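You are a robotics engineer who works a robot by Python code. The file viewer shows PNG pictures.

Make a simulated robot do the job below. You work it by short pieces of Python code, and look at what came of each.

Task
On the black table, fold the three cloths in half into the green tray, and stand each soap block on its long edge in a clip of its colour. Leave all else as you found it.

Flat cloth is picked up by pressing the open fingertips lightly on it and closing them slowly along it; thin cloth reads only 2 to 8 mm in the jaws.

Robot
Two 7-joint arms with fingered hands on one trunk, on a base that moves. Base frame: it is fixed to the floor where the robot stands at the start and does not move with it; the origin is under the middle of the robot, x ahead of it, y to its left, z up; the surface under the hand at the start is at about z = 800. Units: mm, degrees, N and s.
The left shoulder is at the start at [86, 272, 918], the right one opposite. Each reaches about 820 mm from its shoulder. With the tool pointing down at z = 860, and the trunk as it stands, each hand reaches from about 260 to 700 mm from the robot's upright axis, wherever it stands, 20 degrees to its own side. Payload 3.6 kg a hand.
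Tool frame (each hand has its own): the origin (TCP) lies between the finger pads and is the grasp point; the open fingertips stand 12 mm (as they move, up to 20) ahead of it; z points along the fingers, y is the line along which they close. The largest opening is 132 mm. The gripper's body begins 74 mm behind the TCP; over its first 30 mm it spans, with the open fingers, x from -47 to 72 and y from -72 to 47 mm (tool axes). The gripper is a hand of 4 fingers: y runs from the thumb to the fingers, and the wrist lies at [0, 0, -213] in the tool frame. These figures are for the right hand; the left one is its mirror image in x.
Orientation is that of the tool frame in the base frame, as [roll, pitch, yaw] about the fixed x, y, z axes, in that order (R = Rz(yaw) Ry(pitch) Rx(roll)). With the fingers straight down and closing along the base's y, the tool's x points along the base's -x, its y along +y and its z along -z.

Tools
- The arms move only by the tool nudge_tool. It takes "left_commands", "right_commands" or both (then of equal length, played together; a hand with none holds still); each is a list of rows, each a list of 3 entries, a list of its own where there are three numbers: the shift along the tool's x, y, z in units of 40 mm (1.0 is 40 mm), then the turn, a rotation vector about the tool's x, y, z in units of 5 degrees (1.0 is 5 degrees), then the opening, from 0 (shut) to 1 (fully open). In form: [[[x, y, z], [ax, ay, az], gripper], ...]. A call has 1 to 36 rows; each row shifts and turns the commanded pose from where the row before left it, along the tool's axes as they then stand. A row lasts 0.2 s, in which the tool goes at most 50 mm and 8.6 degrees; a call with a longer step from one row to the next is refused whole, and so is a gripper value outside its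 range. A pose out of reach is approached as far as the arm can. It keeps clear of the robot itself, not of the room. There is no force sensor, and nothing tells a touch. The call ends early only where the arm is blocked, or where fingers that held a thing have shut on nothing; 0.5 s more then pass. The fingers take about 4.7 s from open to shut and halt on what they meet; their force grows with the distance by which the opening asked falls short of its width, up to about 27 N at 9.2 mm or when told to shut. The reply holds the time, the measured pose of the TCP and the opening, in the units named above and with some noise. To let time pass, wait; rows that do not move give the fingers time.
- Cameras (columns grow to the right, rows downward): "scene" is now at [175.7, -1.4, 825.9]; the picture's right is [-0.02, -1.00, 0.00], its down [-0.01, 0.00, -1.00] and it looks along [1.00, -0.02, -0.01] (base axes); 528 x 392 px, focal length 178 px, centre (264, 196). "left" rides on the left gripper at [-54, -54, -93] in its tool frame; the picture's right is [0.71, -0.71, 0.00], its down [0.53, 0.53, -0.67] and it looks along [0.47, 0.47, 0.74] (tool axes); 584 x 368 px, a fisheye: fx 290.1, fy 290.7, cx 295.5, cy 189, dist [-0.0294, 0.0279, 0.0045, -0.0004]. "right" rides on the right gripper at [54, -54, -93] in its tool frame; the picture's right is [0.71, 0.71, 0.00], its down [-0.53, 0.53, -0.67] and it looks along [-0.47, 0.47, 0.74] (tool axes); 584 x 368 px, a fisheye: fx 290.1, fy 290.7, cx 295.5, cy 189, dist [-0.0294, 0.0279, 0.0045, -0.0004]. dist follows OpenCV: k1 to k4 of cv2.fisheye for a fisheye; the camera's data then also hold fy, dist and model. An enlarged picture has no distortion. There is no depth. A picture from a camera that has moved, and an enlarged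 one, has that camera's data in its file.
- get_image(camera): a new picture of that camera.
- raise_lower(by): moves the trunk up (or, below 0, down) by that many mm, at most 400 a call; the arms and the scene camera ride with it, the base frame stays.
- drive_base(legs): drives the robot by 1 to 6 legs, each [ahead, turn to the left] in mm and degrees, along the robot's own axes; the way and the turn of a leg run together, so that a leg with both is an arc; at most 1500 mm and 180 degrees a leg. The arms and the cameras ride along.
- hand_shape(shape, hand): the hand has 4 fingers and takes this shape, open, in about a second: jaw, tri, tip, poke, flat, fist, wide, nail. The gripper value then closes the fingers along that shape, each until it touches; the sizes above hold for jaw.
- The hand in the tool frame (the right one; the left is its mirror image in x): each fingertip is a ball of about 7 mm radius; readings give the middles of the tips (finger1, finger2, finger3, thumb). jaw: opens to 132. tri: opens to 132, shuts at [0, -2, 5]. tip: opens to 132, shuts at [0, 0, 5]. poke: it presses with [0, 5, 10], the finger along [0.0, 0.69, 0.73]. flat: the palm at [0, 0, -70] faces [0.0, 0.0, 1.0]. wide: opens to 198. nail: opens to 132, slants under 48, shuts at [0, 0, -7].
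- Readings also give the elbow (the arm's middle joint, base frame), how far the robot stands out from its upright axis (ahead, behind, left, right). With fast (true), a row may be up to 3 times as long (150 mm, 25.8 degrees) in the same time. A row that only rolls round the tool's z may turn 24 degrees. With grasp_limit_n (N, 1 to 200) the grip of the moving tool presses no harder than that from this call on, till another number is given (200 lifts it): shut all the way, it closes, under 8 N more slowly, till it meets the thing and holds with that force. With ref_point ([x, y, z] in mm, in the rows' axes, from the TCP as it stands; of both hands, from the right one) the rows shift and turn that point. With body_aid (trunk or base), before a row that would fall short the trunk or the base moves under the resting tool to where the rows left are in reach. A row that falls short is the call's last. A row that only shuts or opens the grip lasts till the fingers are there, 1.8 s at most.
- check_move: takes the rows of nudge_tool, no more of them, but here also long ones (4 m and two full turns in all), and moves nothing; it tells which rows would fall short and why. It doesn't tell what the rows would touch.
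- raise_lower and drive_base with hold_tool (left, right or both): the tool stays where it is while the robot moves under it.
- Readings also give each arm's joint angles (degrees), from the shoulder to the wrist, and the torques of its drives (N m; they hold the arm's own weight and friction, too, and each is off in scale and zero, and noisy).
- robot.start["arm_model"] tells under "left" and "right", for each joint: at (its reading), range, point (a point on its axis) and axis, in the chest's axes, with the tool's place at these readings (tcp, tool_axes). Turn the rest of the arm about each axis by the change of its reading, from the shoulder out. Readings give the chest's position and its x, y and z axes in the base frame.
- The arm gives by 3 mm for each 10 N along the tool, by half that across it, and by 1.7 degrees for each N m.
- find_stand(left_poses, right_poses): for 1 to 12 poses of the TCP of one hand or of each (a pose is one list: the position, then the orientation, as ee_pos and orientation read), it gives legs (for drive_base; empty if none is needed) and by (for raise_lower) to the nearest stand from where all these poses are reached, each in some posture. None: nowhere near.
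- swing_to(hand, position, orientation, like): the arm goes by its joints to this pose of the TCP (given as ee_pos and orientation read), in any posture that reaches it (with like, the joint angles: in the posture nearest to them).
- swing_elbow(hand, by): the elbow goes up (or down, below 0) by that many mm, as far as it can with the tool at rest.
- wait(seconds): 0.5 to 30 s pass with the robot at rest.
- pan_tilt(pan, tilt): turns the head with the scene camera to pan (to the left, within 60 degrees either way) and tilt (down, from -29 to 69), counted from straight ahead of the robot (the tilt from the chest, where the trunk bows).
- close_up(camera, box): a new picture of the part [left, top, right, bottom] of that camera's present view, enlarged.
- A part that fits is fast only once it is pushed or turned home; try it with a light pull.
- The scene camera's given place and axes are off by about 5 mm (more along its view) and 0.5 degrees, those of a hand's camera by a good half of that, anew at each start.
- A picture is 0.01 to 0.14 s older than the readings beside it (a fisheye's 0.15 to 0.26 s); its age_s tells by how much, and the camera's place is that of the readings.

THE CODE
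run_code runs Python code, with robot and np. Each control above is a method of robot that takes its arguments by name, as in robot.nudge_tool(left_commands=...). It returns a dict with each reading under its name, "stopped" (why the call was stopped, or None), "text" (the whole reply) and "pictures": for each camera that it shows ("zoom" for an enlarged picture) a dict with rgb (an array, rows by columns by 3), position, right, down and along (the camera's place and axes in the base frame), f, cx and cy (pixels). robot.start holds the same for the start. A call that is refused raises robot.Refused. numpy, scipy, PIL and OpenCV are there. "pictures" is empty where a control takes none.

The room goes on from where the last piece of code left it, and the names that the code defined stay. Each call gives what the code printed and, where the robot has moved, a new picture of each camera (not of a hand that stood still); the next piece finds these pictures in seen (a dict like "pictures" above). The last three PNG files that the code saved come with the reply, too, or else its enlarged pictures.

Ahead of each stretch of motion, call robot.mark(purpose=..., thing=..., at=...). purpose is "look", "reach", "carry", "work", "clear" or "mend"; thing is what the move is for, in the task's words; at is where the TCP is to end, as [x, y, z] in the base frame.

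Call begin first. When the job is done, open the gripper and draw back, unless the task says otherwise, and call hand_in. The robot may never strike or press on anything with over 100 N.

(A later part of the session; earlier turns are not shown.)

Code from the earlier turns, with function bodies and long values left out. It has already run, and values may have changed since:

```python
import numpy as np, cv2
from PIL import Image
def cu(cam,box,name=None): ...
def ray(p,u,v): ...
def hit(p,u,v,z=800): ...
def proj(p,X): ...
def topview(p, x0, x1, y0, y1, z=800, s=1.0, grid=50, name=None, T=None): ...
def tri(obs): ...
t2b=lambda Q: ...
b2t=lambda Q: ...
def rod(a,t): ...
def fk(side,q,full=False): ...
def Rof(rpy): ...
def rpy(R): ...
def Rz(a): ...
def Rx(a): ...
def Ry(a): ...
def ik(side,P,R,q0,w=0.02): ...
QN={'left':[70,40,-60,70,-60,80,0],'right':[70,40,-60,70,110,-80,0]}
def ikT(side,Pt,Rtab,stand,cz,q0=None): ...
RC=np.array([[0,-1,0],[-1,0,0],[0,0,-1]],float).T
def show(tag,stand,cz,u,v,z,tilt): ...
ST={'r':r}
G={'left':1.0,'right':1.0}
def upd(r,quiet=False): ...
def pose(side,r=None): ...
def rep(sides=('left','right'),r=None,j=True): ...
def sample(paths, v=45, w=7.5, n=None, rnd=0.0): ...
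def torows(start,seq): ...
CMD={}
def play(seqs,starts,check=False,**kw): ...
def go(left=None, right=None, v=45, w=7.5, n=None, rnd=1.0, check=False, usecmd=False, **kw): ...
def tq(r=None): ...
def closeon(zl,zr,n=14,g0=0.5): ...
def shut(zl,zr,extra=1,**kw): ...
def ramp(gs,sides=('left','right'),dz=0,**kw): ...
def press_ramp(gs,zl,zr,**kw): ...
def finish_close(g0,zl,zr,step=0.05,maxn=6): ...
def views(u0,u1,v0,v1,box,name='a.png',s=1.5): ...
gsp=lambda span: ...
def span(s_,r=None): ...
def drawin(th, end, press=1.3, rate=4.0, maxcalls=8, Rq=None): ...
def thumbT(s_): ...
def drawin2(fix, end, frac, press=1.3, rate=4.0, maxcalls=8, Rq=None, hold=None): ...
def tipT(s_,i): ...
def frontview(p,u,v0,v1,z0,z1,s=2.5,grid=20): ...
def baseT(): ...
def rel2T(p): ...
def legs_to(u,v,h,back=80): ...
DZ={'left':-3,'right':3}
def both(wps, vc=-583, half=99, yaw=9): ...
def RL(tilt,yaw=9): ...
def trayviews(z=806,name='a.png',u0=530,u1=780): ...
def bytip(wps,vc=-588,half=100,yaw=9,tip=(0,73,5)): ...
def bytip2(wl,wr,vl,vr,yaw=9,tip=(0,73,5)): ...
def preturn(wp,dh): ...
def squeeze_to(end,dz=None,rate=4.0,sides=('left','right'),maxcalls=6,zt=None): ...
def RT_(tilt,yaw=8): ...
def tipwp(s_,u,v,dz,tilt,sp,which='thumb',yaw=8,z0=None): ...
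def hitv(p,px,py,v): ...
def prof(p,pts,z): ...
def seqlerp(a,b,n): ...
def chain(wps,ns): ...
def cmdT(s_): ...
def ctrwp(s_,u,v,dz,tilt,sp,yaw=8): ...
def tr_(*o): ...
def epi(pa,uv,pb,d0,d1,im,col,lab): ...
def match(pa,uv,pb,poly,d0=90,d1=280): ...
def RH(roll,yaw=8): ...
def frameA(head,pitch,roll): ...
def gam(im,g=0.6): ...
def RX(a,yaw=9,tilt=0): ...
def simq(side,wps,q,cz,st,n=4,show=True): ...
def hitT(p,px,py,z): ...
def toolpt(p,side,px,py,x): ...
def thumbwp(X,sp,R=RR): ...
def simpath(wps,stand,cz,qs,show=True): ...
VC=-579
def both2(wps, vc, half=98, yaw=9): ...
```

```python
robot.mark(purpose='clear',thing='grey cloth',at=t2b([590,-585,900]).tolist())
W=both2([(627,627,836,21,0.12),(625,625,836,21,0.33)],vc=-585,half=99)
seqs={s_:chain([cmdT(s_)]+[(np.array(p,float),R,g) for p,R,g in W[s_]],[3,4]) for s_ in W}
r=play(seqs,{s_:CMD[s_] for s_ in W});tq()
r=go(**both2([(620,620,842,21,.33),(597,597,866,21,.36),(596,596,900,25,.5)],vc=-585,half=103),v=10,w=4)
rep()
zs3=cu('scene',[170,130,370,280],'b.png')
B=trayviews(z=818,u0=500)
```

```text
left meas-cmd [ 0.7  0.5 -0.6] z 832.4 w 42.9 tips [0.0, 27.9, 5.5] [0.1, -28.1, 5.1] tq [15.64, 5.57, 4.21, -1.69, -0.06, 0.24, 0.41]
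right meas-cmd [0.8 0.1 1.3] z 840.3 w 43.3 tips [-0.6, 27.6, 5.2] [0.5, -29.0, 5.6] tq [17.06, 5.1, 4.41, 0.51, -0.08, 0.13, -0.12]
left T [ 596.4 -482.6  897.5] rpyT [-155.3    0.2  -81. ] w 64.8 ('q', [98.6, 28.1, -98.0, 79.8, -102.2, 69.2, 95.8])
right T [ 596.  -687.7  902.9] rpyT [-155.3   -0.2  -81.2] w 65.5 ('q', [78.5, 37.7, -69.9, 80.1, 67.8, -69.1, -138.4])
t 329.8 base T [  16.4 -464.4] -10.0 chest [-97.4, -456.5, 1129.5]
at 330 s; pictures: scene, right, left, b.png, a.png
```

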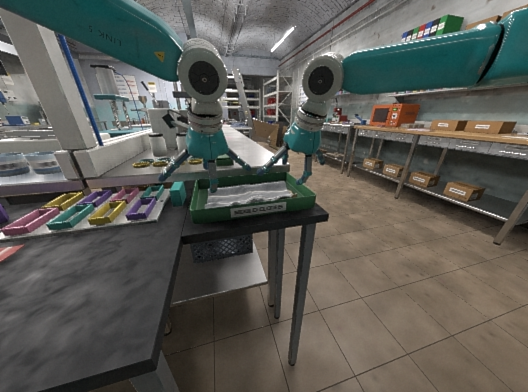

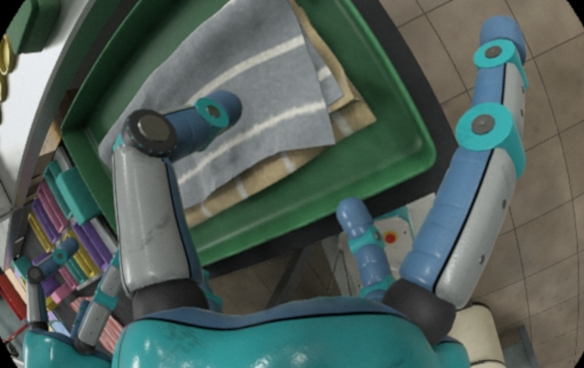

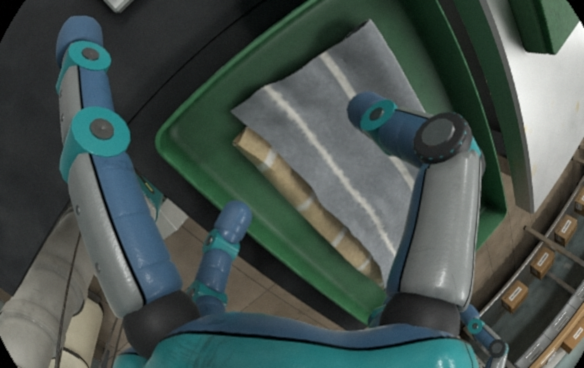

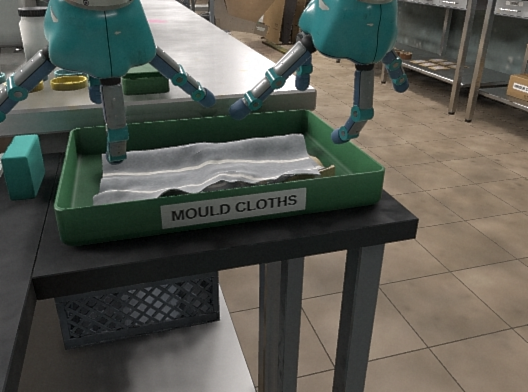

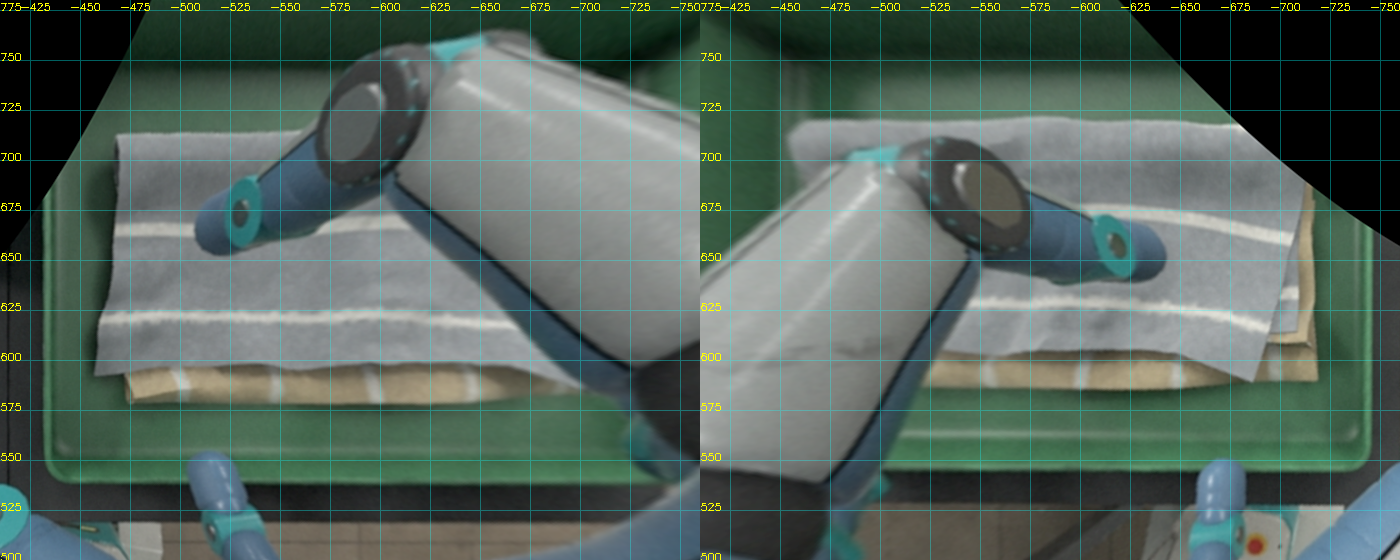

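```python
def RP(tilt,yaw=9): return Ry(-tilt)@Rz(yaw)@RC
def two(wps,vc=0,half=101,yaw=9):
    return dict(left=[([u,vc+half,z+DZ['left']],RP(t,yaw),g) for u,z,t,g in wps],right=[([u,vc-half,z+DZ['right']],RP(t,yaw),g) for u,z,t,g in wps])
qs={s_:ST['r'][s_+'_joint angles'] for s_ in ('left','right')}
W=two([(300,900,0,1),(300,815,0,1),(250,815,0,1),(225,815,45,.5),(235,800,85,.4),(277,800,85,.4),(300,880,65,0),(330,980,35,0),(330,1090,10,0)])
for stand,cz in (((-170,0,0),1130),((-220,0,0),1130),((-220,0,0),1050)):
    print(stand,cz);simpath(W,stand,cz,qs)
```

```text
(-170, 0, 0) 1130
left [300. 101. 897.] [ 92.  37. -91.  90. -82.  74.  78.] 0.0 0.0 elbow z 1185
left [300. 101. 812.] [ 85.  33. -95.  86. -89.  67.  78.] 0.0 0.0 elbow z 1136
left [250. 101. 812.] [ 85.  36. -96.  99. -93.  66.  89.] 0.0 0.0 elbow z 1143
left [225. 101. 812.] [  79.   30. -107.  126. -157.   91.  136.] 0.0 0.0 elbow z 1095
left [235. 101. 797.] [  86.   -2. -140.  105. -162.  113.  170.] 18.2 4.0 elbow z 1072
left [277. 101. 797.] [  87.   -1. -141.  101. -162.  110.  170.] 9.2 3.3 elbow z 1079
left [300. 101. 877.] [ 106.   17. -131.  121. -156.   87.  164.] 0.0 0.0 elbow z 1216
left [330. 101. 977.] [ 125.   37. -121.  113. -107.   48.  117.] 0.0 0.0 elbow z 1338
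left [ 330.  101. 1087.] [ 122.   42. -104.   86.  -61.   73.   69.] 0.0 0.0 elbow z 1338
right [ 300. -101.  903.] [  79.   36.  -72.   90.   86.  -89. -119.] 0.0 0.0 elbow z 1124
right [ 300. -101.  818.] [  73.   32.  -76.   86.   79.  -82. -121.] 0.0 0.0 elbow z 1079
right [ 250. -101.  818.] [  71.   35.  -77.   99.   77.  -82. -111.] 0.0 0.0 elbow z 1076
right [ 225. -101.  818.] [ 65.  33. -93. 127.  17. -97. -78.] 0.0 0.0 elbow z 1033
right [ 235. -101.  803.] [  57.   21. -114.  109.  -30. -113.  -68.] 0.0 0.0 elbow z 967
right [ 277. -101.  803.] [  59.   23. -112.  104.  -28. -106.  -66.] 0.0 0.0 elbow z 981
right [ 300. -101.  883.] [ 71.  34. -95. 122.   2. -98. -78.] 0.0 0.0 elbow z 1064
right [ 330. -101.  983.] [  83.   42.  -71.  113.   57.  -88. -101.] 0.0 0.0 elbow z 1157
right [ 330. -101. 1093.] [  95.   38.  -60.   86.   90. -103. -122.] 0.0 0.0 elbow z 1217
(-220, 0, 0) 1130
left [300. 101. 897.] [ 90.  33. -88.  75. -81.  77.  68.] 0.0 0.0 elbow z 1170
left [300. 101. 812.] [ 83.  28. -92.  70. -86.  70.  67.] 0.0 0.0 elbow z 1121
left [250. 101. 812.] [ 84.  33. -94.  86. -90.  68.  78.] 0.0 0.0 elbow z 1131
left [225. 101. 812.] [  78.   33. -103.  118. -156.   83.  128.] 0.0 0.0 elbow z 1095
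left [235. 101. 797.] [  87.   -1. -141.  100. -162.  108.  170.] 9.1 3.3 elbow z 1081
left [277. 101. 797.] [  89.   -1. -143.   94. -162.  100.  170.] 8.3 3.2 elbow z 1090
left [300. 101. 877.] [ 109.   16. -134.  112. -156.   76.  164.] 0.0 0.0 elbow z 1227
left [330. 101. 977.] [ 125.   33. -127.  101.  -99.   40.  108.] 0.0 0.0 elbow z 1335
left [ 330.  101. 1087.] [ 121.   36. -107.   71.  -57.   74.   59.] 0.0 0.0 elbow z 1324
right [ 300. -101.  903.] [  80.   31.  -70.   75.   85.  -90. -130.] 0.0 0.0 elbow z 1121
right [ 300. -101.  818.] [  74.   27.  -74.   71.   80.  -82. -131.] 0.0 0.0 elbow z 1076
right [ 250. -101.  818.] [  72.   32.  -75.   86.   78.  -83. -121.] 0.0 0.0 elbow z 1073
right [ 225. -101.  818.] [ 64.  35. -88. 119.  18. -89. -85.] 0.0 0.0 elbow z 1033
right [ 235. -101.  803.] [  57.   24. -108.  103.  -31. -103.  -70.] 0.0 0.0 elbow z 971
right [ 277. -101.  803.] [  59.   25. -106.   97.  -28.  -96.  -68.] 0.0 0.0 elbow z 982
right [ 300. -101.  883.] [ 70.  35. -92. 114.   4. -88. -81.] 0.0 0.0 elbow z 1066
right [ 330. -101.  983.] [  84.   40.  -72.  102.   57.  -83. -109.] 0.0 0.0 elbow z 1159
right [ 330. -101. 1093.] [  97.   34.  -62.   70.   88. -101. -132.] 0.0 0.0 elbow z 1220
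(-220, 0, 0) 1050
left [300. 101. 897.] [ 97.  35. -84.  75. -77.  85.  67.] 0.0 0.0 elbow z 1131
left [300. 101. 812.] [ 90.  32. -88.  75. -82.  77.  68.] 0.0 0.0 elbow z 1086
left [250. 101. 812.] [ 90.  37. -89.  90. -84.  75.  78.] 0.0 0.0 elbow z 1096
left [225. 101. 812.] [  87.   38.  -98.  126. -145.   85.  126.] 0.0 0.0 elbow z 1077
left [235. 101. 797.] [  98.    6. -136.  115. -162.  111.  170.] 3.1 1.1 elbow z 1071
left [277. 101. 797.] [ 100.    7. -138.  109. -162.  103.  170.] 3.3 1.2 elbow z 1083
left [300. 101. 877.] [ 119.   25. -130.  119. -150.   73.  158.] 0.0 0.0 elbow z 1214
left [330. 101. 977.] [ 128.   40. -119.  100.  -88.   49.   94.] 0.0 0.0 elbow z 1278
left [ 330.  101. 1087.] [ 125.   35. -103.   60.  -55.   86.   54.] 0.0 0.0 elbow z 1262
right [ 300. -101.  903.] [  87.   33.  -67.   75.   90.  -96. -129.] 0.0 0.0 elbow z 1084
right [ 300. -101.  818.] [  80.   31.  -71.   75.   85.  -89. -130.] 0.0 0.0 elbow z 1039
right [ 250. -101.  818.] [  78.   35.  -71.   90.   85.  -89. -119.] 0.0 0.0 elbow z 1037
right [ 225. -101.  818.] [ 73.  38. -83. 126.  30. -94. -85.] 0.0 0.0 elbow z 1010
right [ 235. -101.  803.] [  68.   28. -107.  117.  -21. -110.  -72.] 0.0 0.0 elbow z 953
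right [ 277. -101.  803.] [  70.   29. -106.  111.  -19. -102.  -70.] 0.0 0.0 elbow z 964
right [ 300. -101.  883.] [ 81.  40. -89. 121.  16. -91. -83.] 0.0 0.0 elbow z 1050
right [ 330. -101.  983.] [  93.   43.  -69.   99.   67.  -86. -112.] 0.0 0.0 elbow z 1129
right [ 330. -101. 1093.] [ 107.   32.  -62.   59.   92. -106. -138.] 0.0 0.0 elbow z 1189
at 330 s; pictures: none, as the robot has not moved
```

```python
print(QN)
W=two([(300,900,0,1),(300,815,0,1),(250,815,0,1),(228,812,35,.6),(238,795,56,.45),(277,800,56,.4),(310,880,45,0),(340,980,25,0),(340,1090,10,0)])
for stand,cz in (((-220,0,0),1130),):
    print(stand,cz);simpath(W,stand,cz,qs)
    print('QN');simpath(W,stand,cz,QN)
```

```text
{'left': [70, 40, -60, 70, -60, 80, 0], 'right': [70, 40, -60, 70, 110, -80, 0]}
(-220, 0, 0) 1130
left [300. 101. 897.] [ 90.  33. -88.  75. -81.  77.  68.] 0.0 0.0 elbow z 1170
left [300. 101. 812.] [ 83.  28. -92.  70. -86.  70.  67.] 0.0 0.0 elbow z 1121
left [250. 101. 812.] [ 84.  33. -94.  86. -90.  68.  78.] 0.0 0.0 elbow z 1131
left [228. 101. 809.] [  80.   35. -101.  115. -143.   75.  121.] 0.0 0.0 elbow z 1113
left [238. 101. 792.] [  89.   21. -124.  113. -162.   83.  152.] 0.0 0.0 elbow z 1127
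left [277. 101. 797.] [  90.   22. -124.  107. -161.   76.  149.] 0.0 0.0 elbow z 1138
left [310. 101. 877.] [ 103.   32. -118.  108. -139.   59.  133.] 0.0 0.0 elbow z 1227
left [340. 101. 977.] [ 110.   38. -107.   91.  -90.   57.   85.] 0.0 0.0 elbow z 1276
left [ 340.  101. 1087.] [114.  36. -96.  68. -66.  81.  60.] 0.0 0.0 elbow z 1296
right [ 300. -101.  903.] [  80.   31.  -70.   75.   85.  -90. -130.] 0.0 0.0 elbow z 1121
right [ 300. -101.  818.] [  74.   27.  -74.   71.   80.  -82. -131.] 0.0 0.0 elbow z 1076
right [ 250. -101.  818.] [  72.   32.  -75.   86.   78.  -83. -121.] 0.0 0.0 elbow z 1073
right [ 228. -101.  815.] [ 66.  36. -84. 116.  32. -85. -90.] 0.0 0.0 elbow z 1047
right [ 238. -101.  798.] [ 61.  32. -94. 114.   2. -90. -80.] 0.0 0.0 elbow z 1011
right [ 277. -101.  803.] [ 63.  32. -92. 108.   5. -83. -82.] 0.0 0.0 elbow z 1023
right [ 310. -101.  883.] [ 73.  38. -82. 109.  31. -80. -95.] 0.0 0.0 elbow z 1090
right [ 340. -101.  983.] [  85.   37.  -69.   91.   68.  -85. -119.] 0.0 0.0 elbow z 1158
right [ 340. -101. 1093.] [  97.   32.  -62.   67.   87. -101. -135.] 0.0 0.0 elbow z 1219
QN
left [300. 101. 897.] [ 84.  32. -78.  75. -89.  84.  69.] 0.0 0.0 elbow z 1141
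left [300. 101. 812.] [ 78.  27. -82.  70. -94.  76.  67.] 0.0 0.0 elbow z 1095
left [250. 101. 812.] [ 77.  33. -83.  86. -97.  76.  78.] 0.0 0.0 elbow z 1098
left [228. 101. 809.] [  72.   36.  -91.  115. -146.   80.  114.] 0.0 0.0 elbow z 1075
left [238. 101. 792.] [  89.   21. -124.  113. -162.   83.  152.] 0.0 0.0 elbow z 1127
left [277. 101. 797.] [  90.   22. -124.  107. -161.   76.  149.] 0.0 0.0 elbow z 1138
left [310. 101. 877.] [ 103.   32. -118.  108. -139.   59.  133.] 0.0 0.0 elbow z 1227
left [340. 101. 977.] [ 110.   38. -107.   91.  -90.   57.   85.] 0.0 0.0 elbow z 1276
left [ 340.  101. 1087.] [114.  36. -96.  68. -66.  81.  60.] 0.0 0.0 elbow z 1296
right [ 300. -101.  903.] [  83.   32.  -75.   75.   89.  -86. -129.] 0.0 0.0 elbow z 1136
right [ 300. -101.  818.] [  77.   28.  -79.   71.   84.  -79. -131.] 0.0 0.0 elbow z 1091
right [ 250. -101.  818.] [  75.   33.  -80.   86.   82.  -79. -120.] 0.0 0.0 elbow z 1092
right [ 228. -101.  815.] [ 70.  36. -89. 116.  34. -82. -86.] 0.0 0.0 elbow z 1068
right [ 238. -101.  798.] [ 65.  31. -99. 114.   4. -90. -76.] 0.0 0.0 elbow z 1028
right [ 277. -101.  803.] [ 67.  32. -97. 108.   7. -83. -78.] 0.0 0.0 elbow z 1040
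right [ 310. -101.  883.] [ 78.  38. -87. 109.  33. -78. -91.] 0.0 0.0 elbow z 1111
right [ 340. -101.  983.] [  88.   39.  -74.   91.   71.  -81. -117.] 0.0 0.0 elbow z 1176
right [ 340. -101. 1093.] [  99.   33.  -67.   67.   91.  -98. -135.] 0.0 0.0 elbow z 1231
at 330 s; pictures: none, as the robot has not moved
```

```python
robot.mark(purpose='reach',thing='red cloth',at=t2b([300,0,860]).tolist())
r=upd(robot.drive_base(legs=[[-260,-70],[-285,0],[0,80]]));rep()
r=upd(robot.pan_tilt(pan=0,tilt=30))
for s_ in ('left','right'): CMD[s_]=pose(s_)
zs=cu('scene',[170,130,360,270],'b.png')
```

```text
left T [359.9  42.5 897.5] rpyT [-155.3    0.2  -70.9] w 65.1 ('q', [98.6, 28.2, -97.9, 79.9, -102.2, 69.5, 96.2])
right T [ 393.7 -160.5  902.7] rpyT [-155.4   -0.1  -71.2] w 65.9 ('q', [78.4, 37.6, -69.8, 79.9, 67.9, -69.1, -139.0])
t 339.0 base T [-213.3  -35.7] -0.7 chest [-209.6, 17.1, 1129.7]
at 340 s; pictures: scene, right, left, b.png
```

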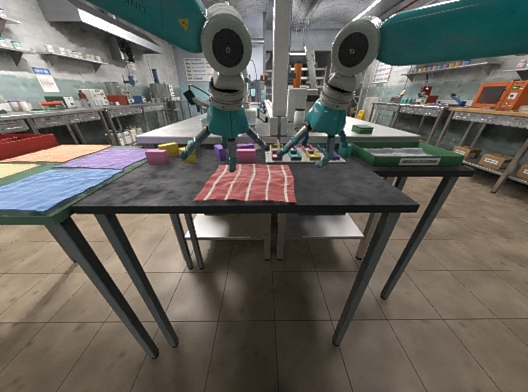

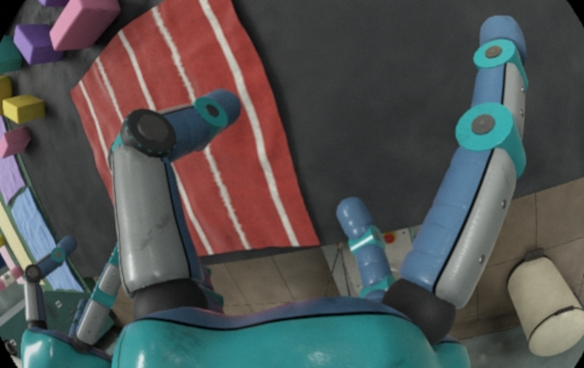

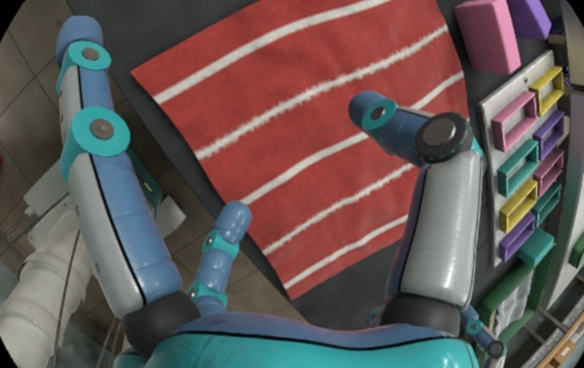

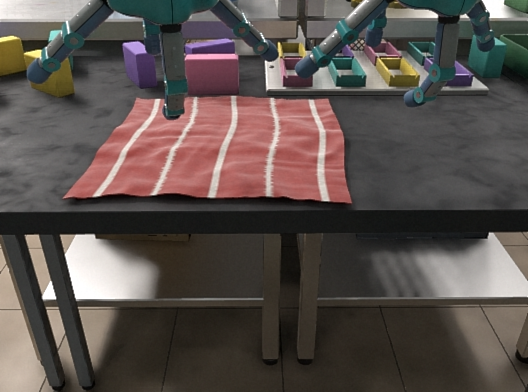

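```python
B={c:robot.get_image(camera=c)['pictures'][c] for c in ('left','right')}
a=topview(B['left'],250,600,-170,170,z=799,s=2.2,grid=25,T=t2b);b=topview(B['right'],250,600,-170,170,z=805,s=2.2,grid=25,T=t2b)
Image.fromarray(gam(np.hstack([a,b]),.75)).save('a.png')
Image.fromarray(gam(topview(zs,250,600,-170,170,z=802,s=2.2,grid=25,T=t2b),.75)).save('c.png')
tr_((B['left'],290,300),(B['right'],319,246))
tr_((B['left'],131,72),(zs,64,198))
tr_((B['right'],319,246),(zs,352,203))
```

```text
[ 301.6 -112.5  807.4] [2.8, 2.8]
[309.6 125.7 808.2] [0.4, 0.4]
[ 304.  -114.3  806.9] [2.0, 2.0]
at 340 s; pictures: a.png, c.png
```

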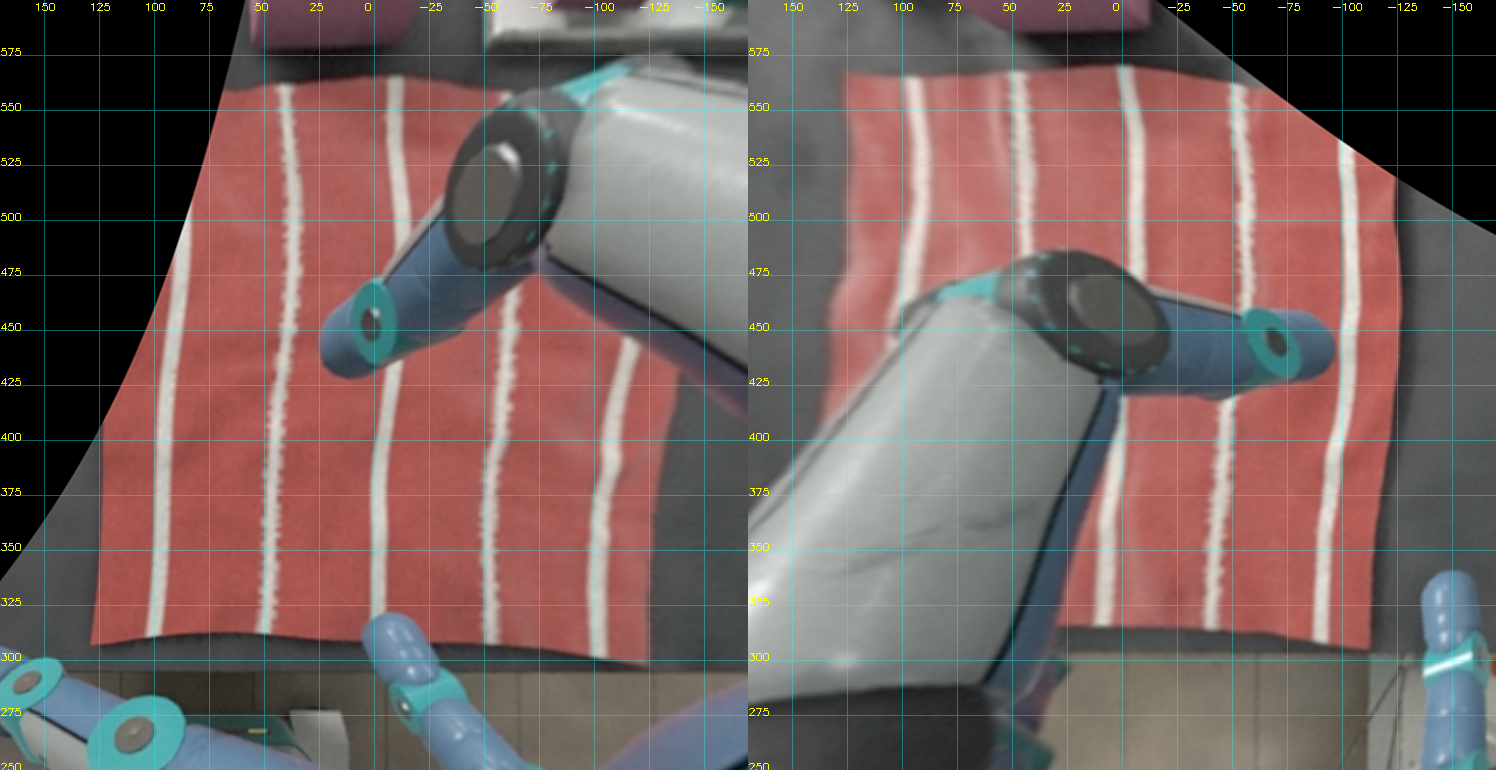

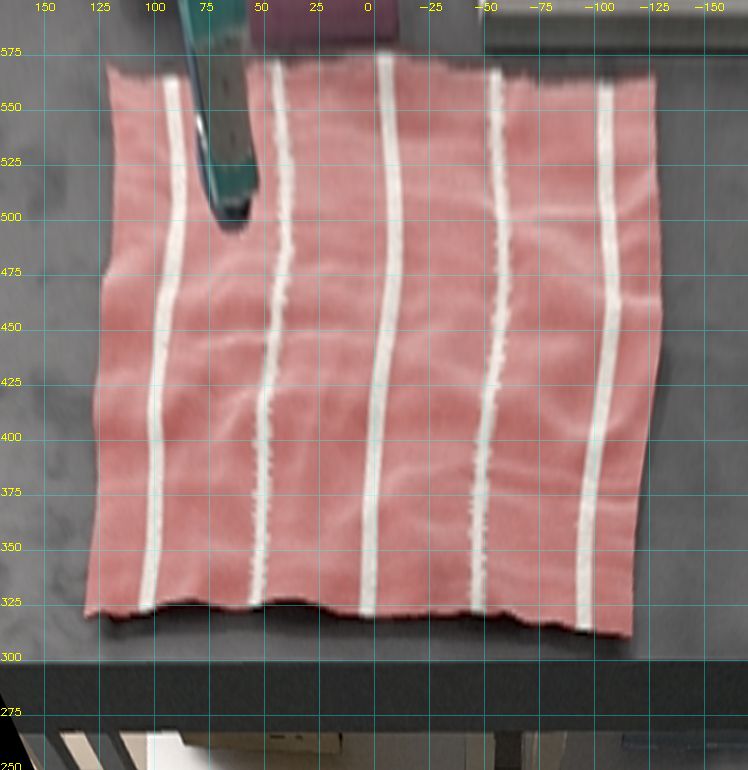

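```python
TP={'left':(373,110),'right':(376,-92)}
def tw(dz,du=0,sp=126): return {s_:tipwp(s_,TP[s_][0]+du,TP[s_][1],dz,0,sp,yaw=9) for s_ in TP}
a=tw(35);b=tw(3.5)
r=go(left=[a['left'],b['left']],right=[a['right'],b['right']],v=22,w=6)
rep();tq()
```

```text
left T [310.7 100.8 815.1] rpyT [179.8  -0.2 -81. ] w 112.8 ('q', [85.6, 35.4, -93.6, 75.9, -84.8, 68.5, 65.8])
right T [ 313.7 -102.1  820.4] rpyT [-179.9    0.1  -81. ] w 111.7 ('q', [77.2, 20.6, -72.3, 64.3, 78.4, -83.4, -131.7])
t 342.7 base T [-213.3  -35.7] -0.7 chest [-209.8, 17.2, 1129.7]
left meas-cmd [-0.1  0.6  0.1] z 815.1 w 112.8 tips [0.1, 62.7, 5.8] [0.2, -63.3, 5.4] tq [15.3, 5.32, 4.74, -1.07, 0.19, 0.24, 0.39]
right meas-cmd [-0.1 -0.2  0.3] z 820.4 w 111.7 tips [0.3, 62.0, 5.8] [0.2, -63.4, 5.4] tq [16.67, 4.61, 4.32, 0.63, -0.04, -0.09, -0.05]
at 343 s; pictures: scene, right, left
```

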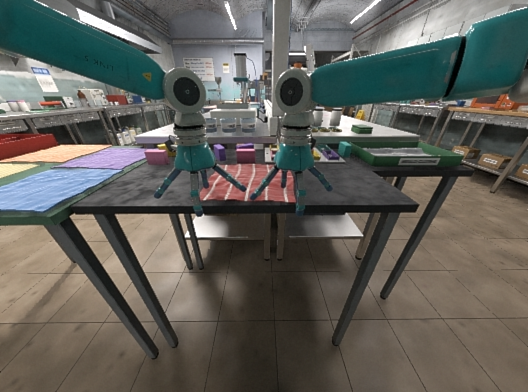

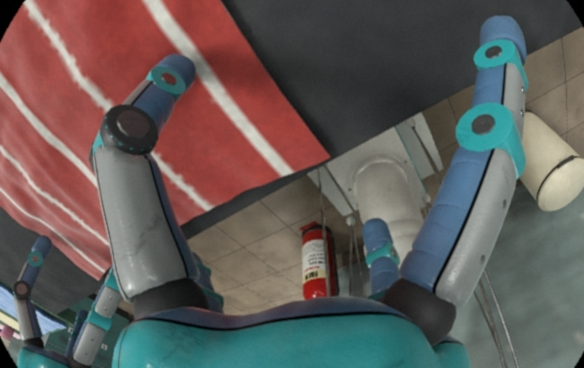

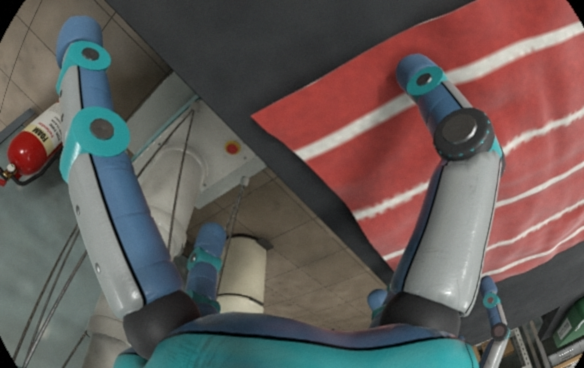

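```python
def stepz(dl,dr):
    seqs={};starts={}
    for s_,d in (('left',dl),('right',dr)):
        P,R=CMD[s_];starts[s_]=(P,R);seqs[s_]=[(P+[0,0,d],R,G[s_])]
    r=play(seqs,starts)
    for s_ in ('left','right'):
        P,R=pose(s_);print(s_,'cmd',round(CMD[s_][0][2],1),'d',round(P[2]-CMD[s_][0][2],2),r[s_+'_fingertips'][3],r[s_+'_joint torques'],end=' | ')
    print()
stepz(-2,-2)
stepz(-1.2,-1.2)
```

```text
left cmd 813.0 d 0.8 [0.2, -63.3, 5.4] [14.71, 4.78, 4.8, -1.21, 0.16, 0.18, 0.41] | right cmd 818.1 d 0.4 [0.2, -63.4, 5.4] [15.91, 4.49, 4.04, 0.95, -0.08, -0.04, -0.03] | 
left cmd 811.8 d 0.9 [0.2, -63.3, 5.4] [14.61, 5.57, 4.69, -0.72, 0.1, 0.15, 0.45] | right cmd 816.9 d 0.5 [0.2, -63.4, 5.4] [16.01, 3.58, 4.11, 0.59, -0.1, 0.0, -0.09] |
at 344 s; pictures: scene
```

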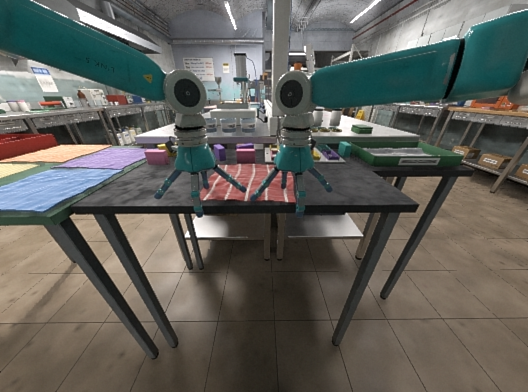

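```python
stepz(-1,-1)
zl=cu('left',[370,20,470,120]);zr=cu('right',[130,20,230,120])
Image.fromarray(gam(np.hstack([zl['rgb'],zr['rgb']]),.8)).save('a.png')
```

```text
left cmd 810.8 d 0.4 [0.2, -63.3, 5.4] [14.52, 4.58, 4.82, -1.18, 0.13, 0.16, 0.36] | right cmd 815.9 d 0.9 [0.2, -63.4, 5.4] [16.05, 3.69, 4.36, 0.72, -0.01, -0.12, -0.1] |
at 344 s; pictures: scene, a.png
```

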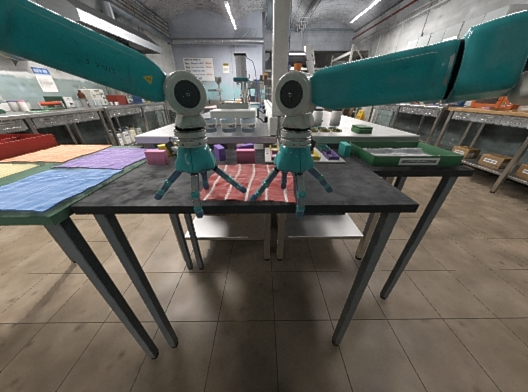

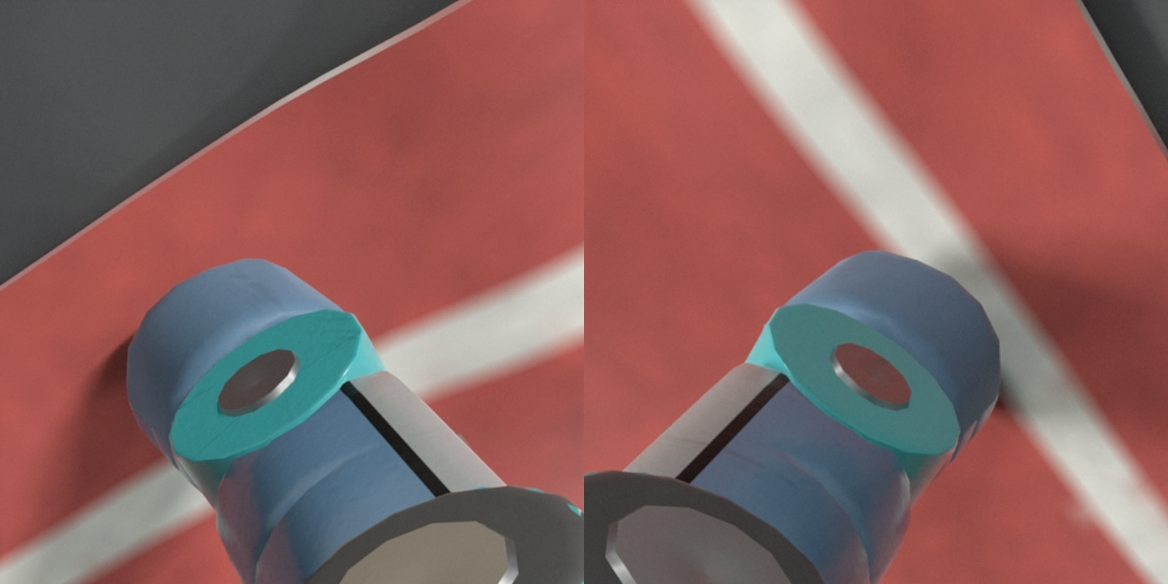

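```python
stepz(-1,-0.8)
```

```text
left cmd 809.8 d 0.9 [0.2, -63.3, 5.4] [14.75, 4.78, 4.77, -1.19, 0.19, 0.2, 0.38] | right cmd 815.1 d 0.3 [0.2, -63.4, 5.4] [16.49, 3.55, 4.5, 0.2, 0.01, -0.02, -0.11] |
at 345 s; pictures: scene
```

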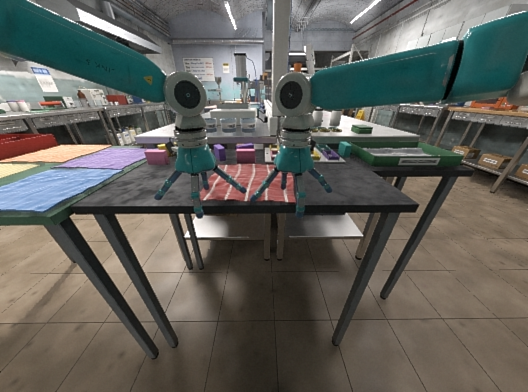

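```python
stepz(-1.1,-1.1)
```

```text
left cmd 808.7 d 1.5 [0.2, -63.3, 5.4] [14.37, 5.29, 4.49, -0.77, 0.17, 0.14, 0.44] | right cmd 814.0 d 1.0 [0.2, -63.4, 5.4] [15.49, 4.13, 3.76, 1.2, -0.02, 0.05, -0.1] |
at 346 s; pictures: scene
```

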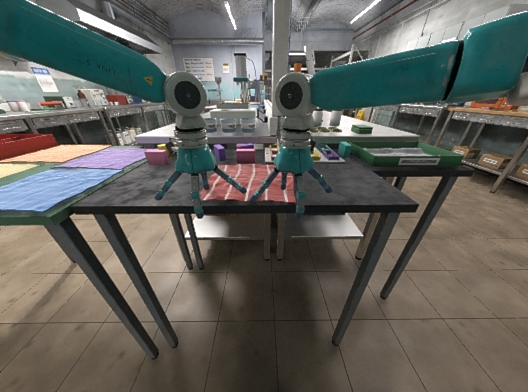

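```python
robot.mark(purpose='work',thing='slide the red cloth over the table edge',at=t2b([266,0,812]).tolist())
def drag(dl,dr,n,zl_=0,zr_=0):
    seqs={};starts={}
    for s_,d,dz in (('left',dl,zl_),('right',dr,zr_)):
        a=cmdT(s_);starts[s_]=CMD[s_];seqs[s_]=seqlerp(a,(a[0]+[d,0,dz],a[1],a[2]),n)
    return play(seqs,starts)
def hv(u0=220,u1=420,name='a.png',zL=799,zR=805):
    B={c:robot.get_image(camera=c)['pictures'][c] for c in ('left','right')}
    a=topview(B['left'],u0,u1,-20,170,z=zL,s=3,grid=25,T=t2b);b=topview(B['right'],u0,u1,-170,20,z=zR,s=3,grid=25,T=t2b)
    Image.fromarray(gam(np.hstack([a,b]),.75)).save(name);return B
B0=hv(name='b.png')
r=drag(-15,-15,5);tq()
B=hv()
```

```text
left meas-cmd [0.2 0.9 1. ] z 809.7 w 113.2 tips [0.1, 62.7, 5.8] [0.0, -62.6, 5.6] tq [13.94, 4.72, 4.74, -1.28, 0.39, 0.39, 0.34]
right meas-cmd [ 0.1 -0.3  0.5] z 814.5 w 112.5 tips [0.3, 62.0, 5.8] [0.2, -63.4, 5.4] tq [15.22, 3.89, 4.02, 0.72, 0.17, -0.25, -0.11]
at 347 s; pictures: scene, right, left, b.png, a.png
```

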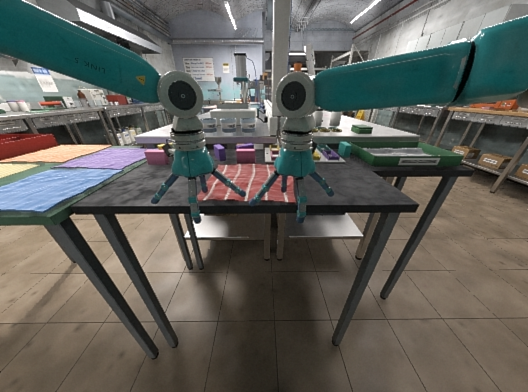

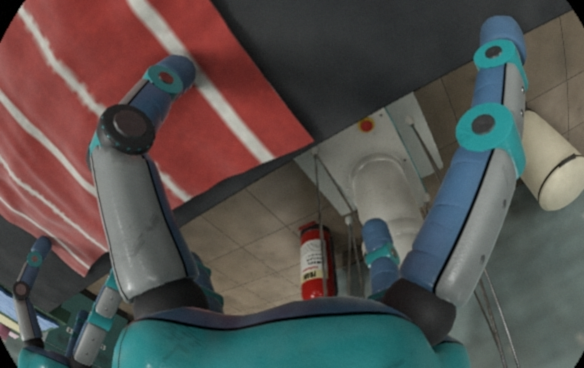

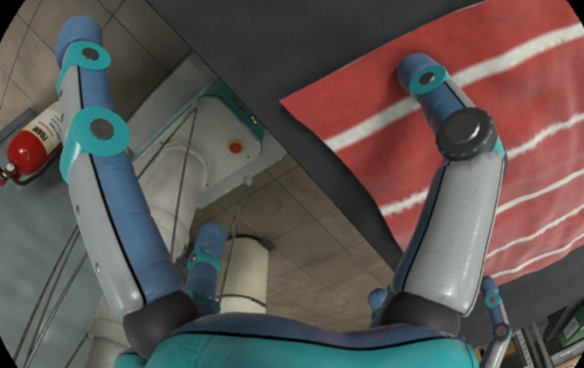

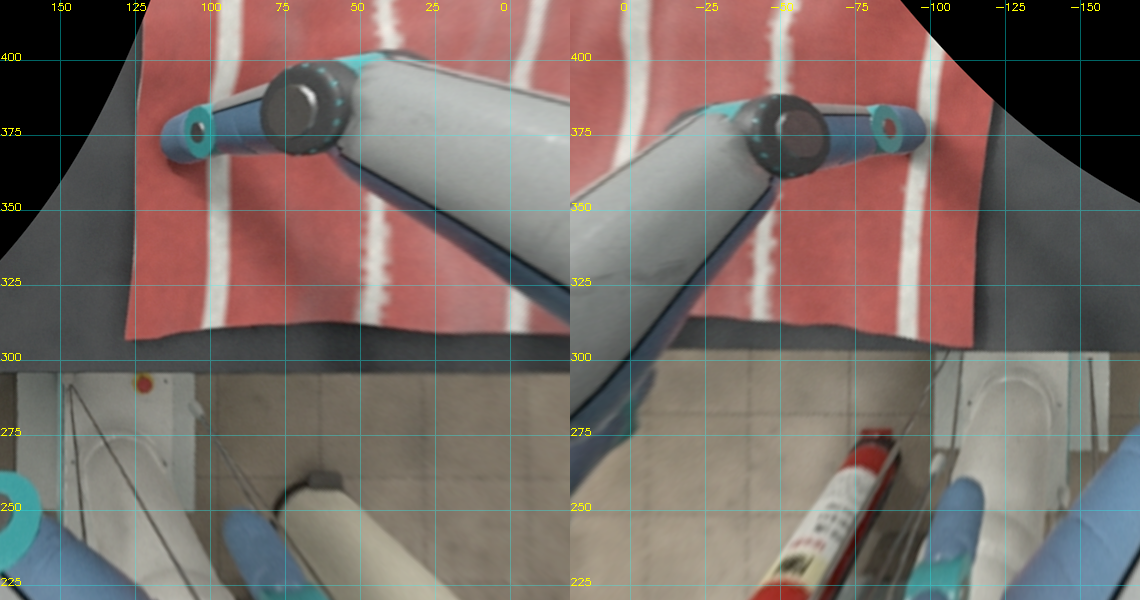

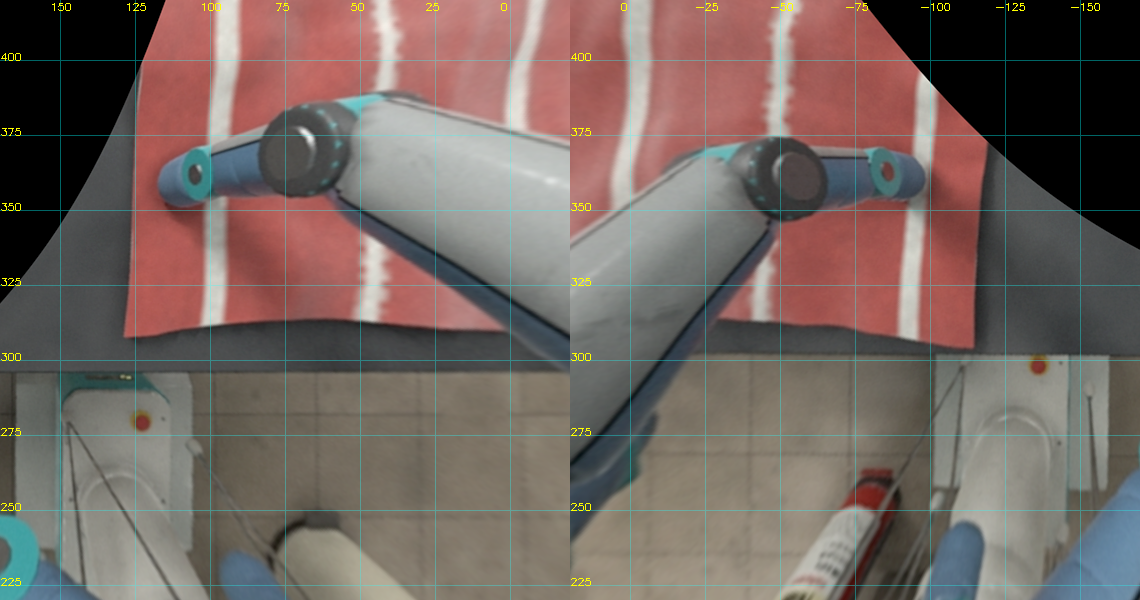

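```python
r=drag(-25,-25,9);tq()
B=hv()
```

```text
left meas-cmd [1.  0.6 1. ] z 809.7 w 112.8 tips [0.1, 62.7, 5.8] [0.1, -62.1, 5.2] tq [13.43, 4.35, 4.46, -0.74, 0.46, 0.38, 0.36]
right meas-cmd [ 1.3 -0.4  1.3] z 815.3 w 112.5 tips [0.3, 62.0, 5.8] [0.0, -60.4, 5.0] tq [13.95, 3.62, 4.29, 0.67, 0.33, -0.32, -0.11]
at 349 s; pictures: scene, right, left, a.png
```

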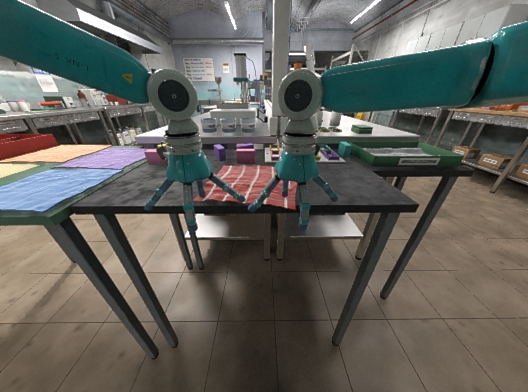

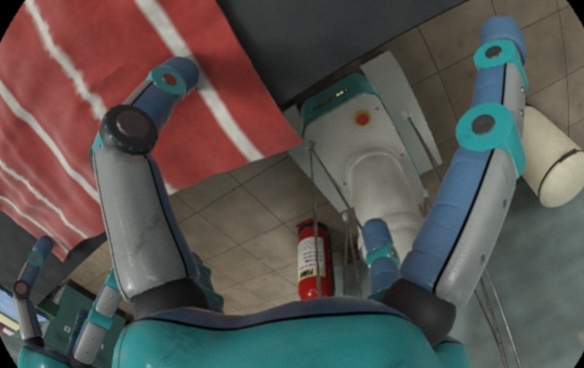

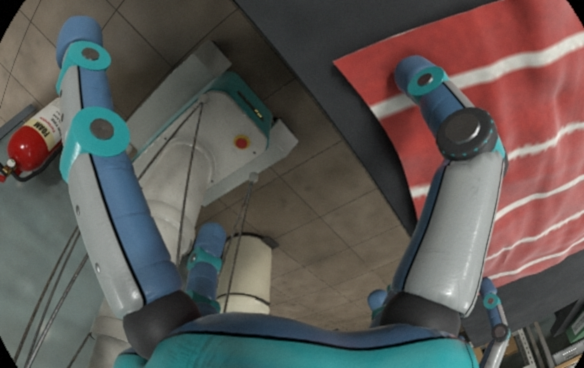

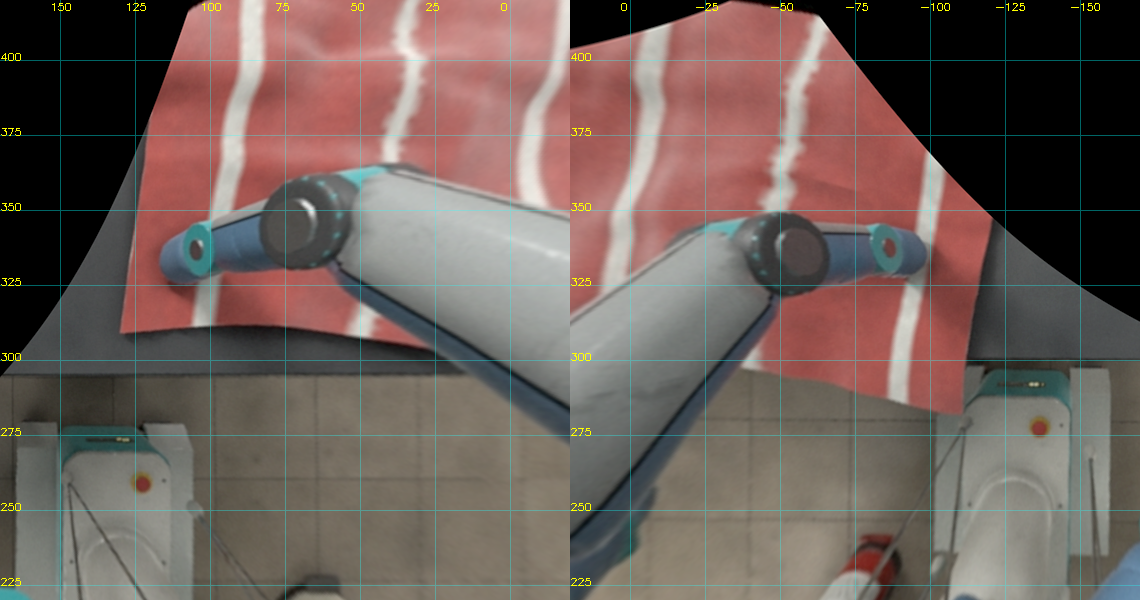

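```python
robot.mark(purpose='mend',thing='slide the red cloth over the table edge',at=t2b([290,95,808]).tolist())
a=cmdT('left');print(a[0])
p=a[0]
wp=[a,(p+[8,-1,7],a[1],a[2]),(p+[46,-7,7],a[1],a[2]),(p+[52,-8,1],a[1],a[2]),(p+[52,-8,-1.0],a[1],a[2]),(p+[34,-8,-1.0],a[1],a[2])]
r=play({'left':chain(wp,[1,3,1,2,7])},{'left':CMD['left']});tq()
B=hv()
```

```text
[270.8 100.1 808.7]
left meas-cmd [1.2 0.6 1.5] z 809.2 w 112.8 tips [0.1, 62.7, 5.8] [0.1, -62.1, 5.2] tq [14.37, 4.85, 4.29, -0.88, 0.42, 0.31, 0.39]
right meas-cmd [ 0.8 -0.4  1.5] z 815.5 w 113.2 tips [0.3, 62.0, 5.8] [0.1, -62.8, 5.9] tq [14.42, 3.98, 4.08, 0.44, 0.01, -0.06, -0.09]
at 353 s; pictures: scene, left, a.png
```

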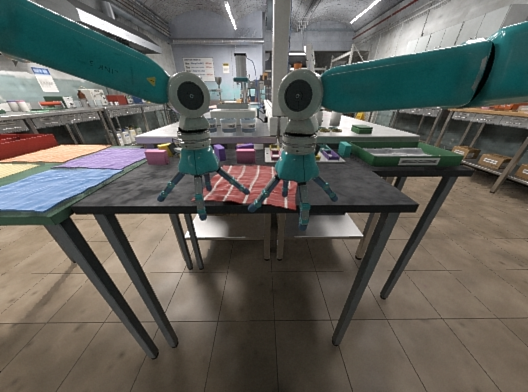

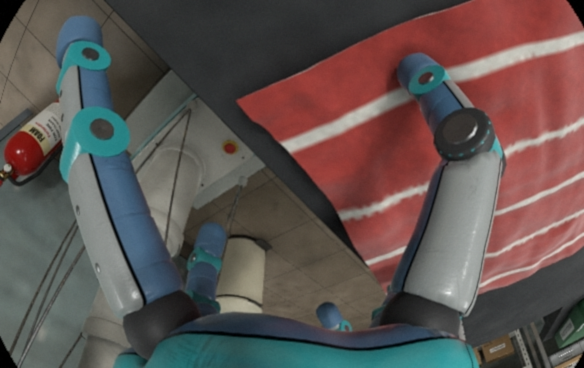

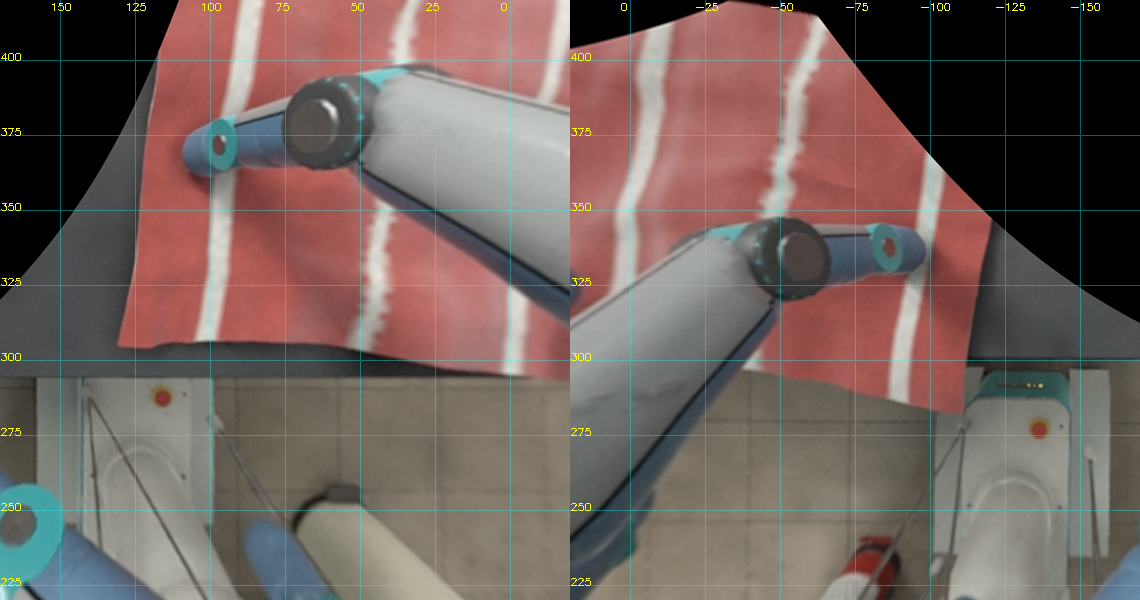

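```python
a=cmdT('left');p=a[0]
r=play({'left':seqlerp(a,(p+[-16,0,0],a[1],a[2]),6)},{'left':CMD['left']});tq()
B=hv()
```

```text
left meas-cmd [0.7 0.3 1.4] z 809.1 w 112.8 tips [0.1, 62.7, 5.8] [-0.2, -62.2, 4.8] tq [13.32, 4.97, 3.76, -0.56, 0.31, 0.23, 0.44]
right meas-cmd [ 0.6 -0.5  0.9] z 814.9 w 112.5 tips [0.3, 62.0, 5.8] [0.0, -62.7, 4.8] tq [15.19, 3.42, 4.54, 0.55, 0.06, -0.14, -0.08]
at 355 s; pictures: scene, left, a.png
```

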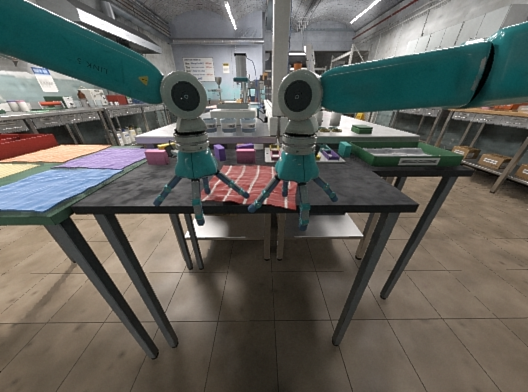

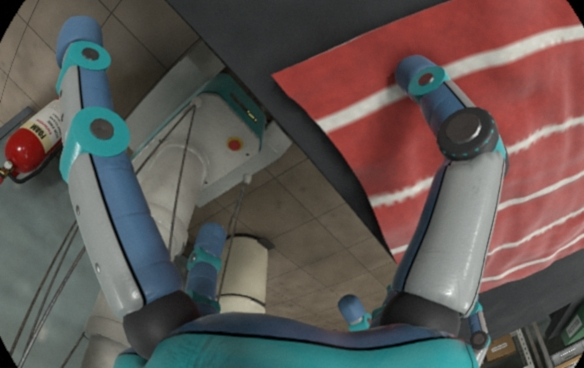

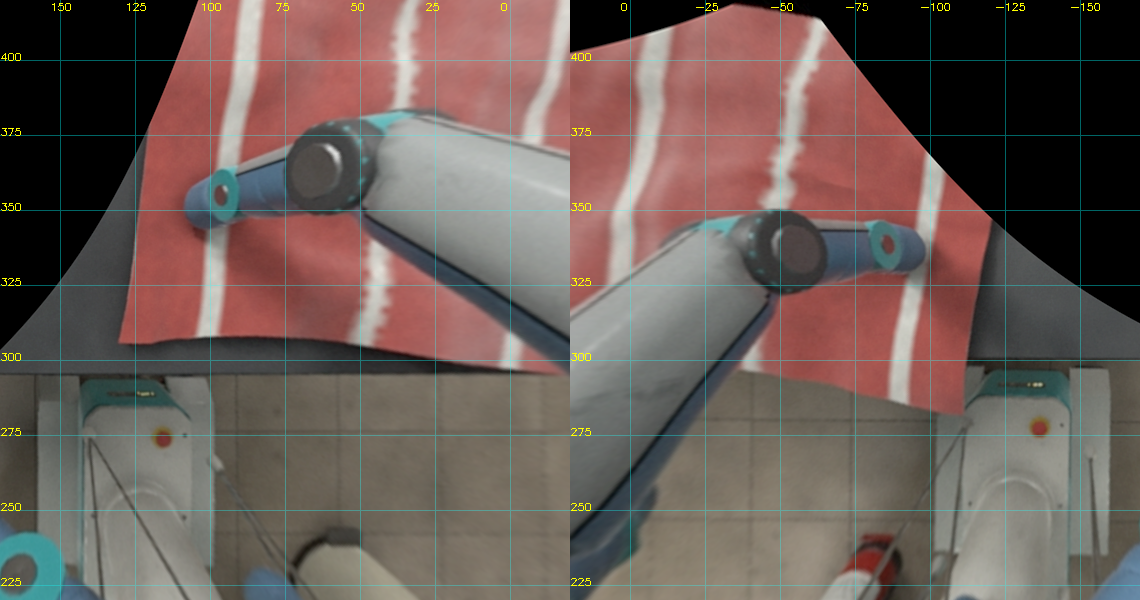

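```python
a=cmdT('left');p=a[0]
r=play({'left':chain([a,(p+[0,0,2.2],a[1],a[2]),(p+[-14,0,2.2],a[1],a[2])],[2,7])},{'left':CMD['left']});tq()
B=hv()
```

```text
left meas-cmd [1.3 0.3 0. ] z 809.9 w 112.5 tips [0.1, 62.7, 5.8] [-0.2, -62.2, 4.8] tq [14.06, 5.3, 4.73, -0.79, 0.21, 0.24, 0.42]
right meas-cmd [ 0.7 -0.4  1.4] z 815.4 w 113.2 tips [0.3, 62.0, 5.8] [0.0, -62.7, 4.8] tq [14.86, 4.25, 4.28, 0.96, -0.03, 0.02, -0.06]
at 357 s; pictures: scene, left, a.png
```

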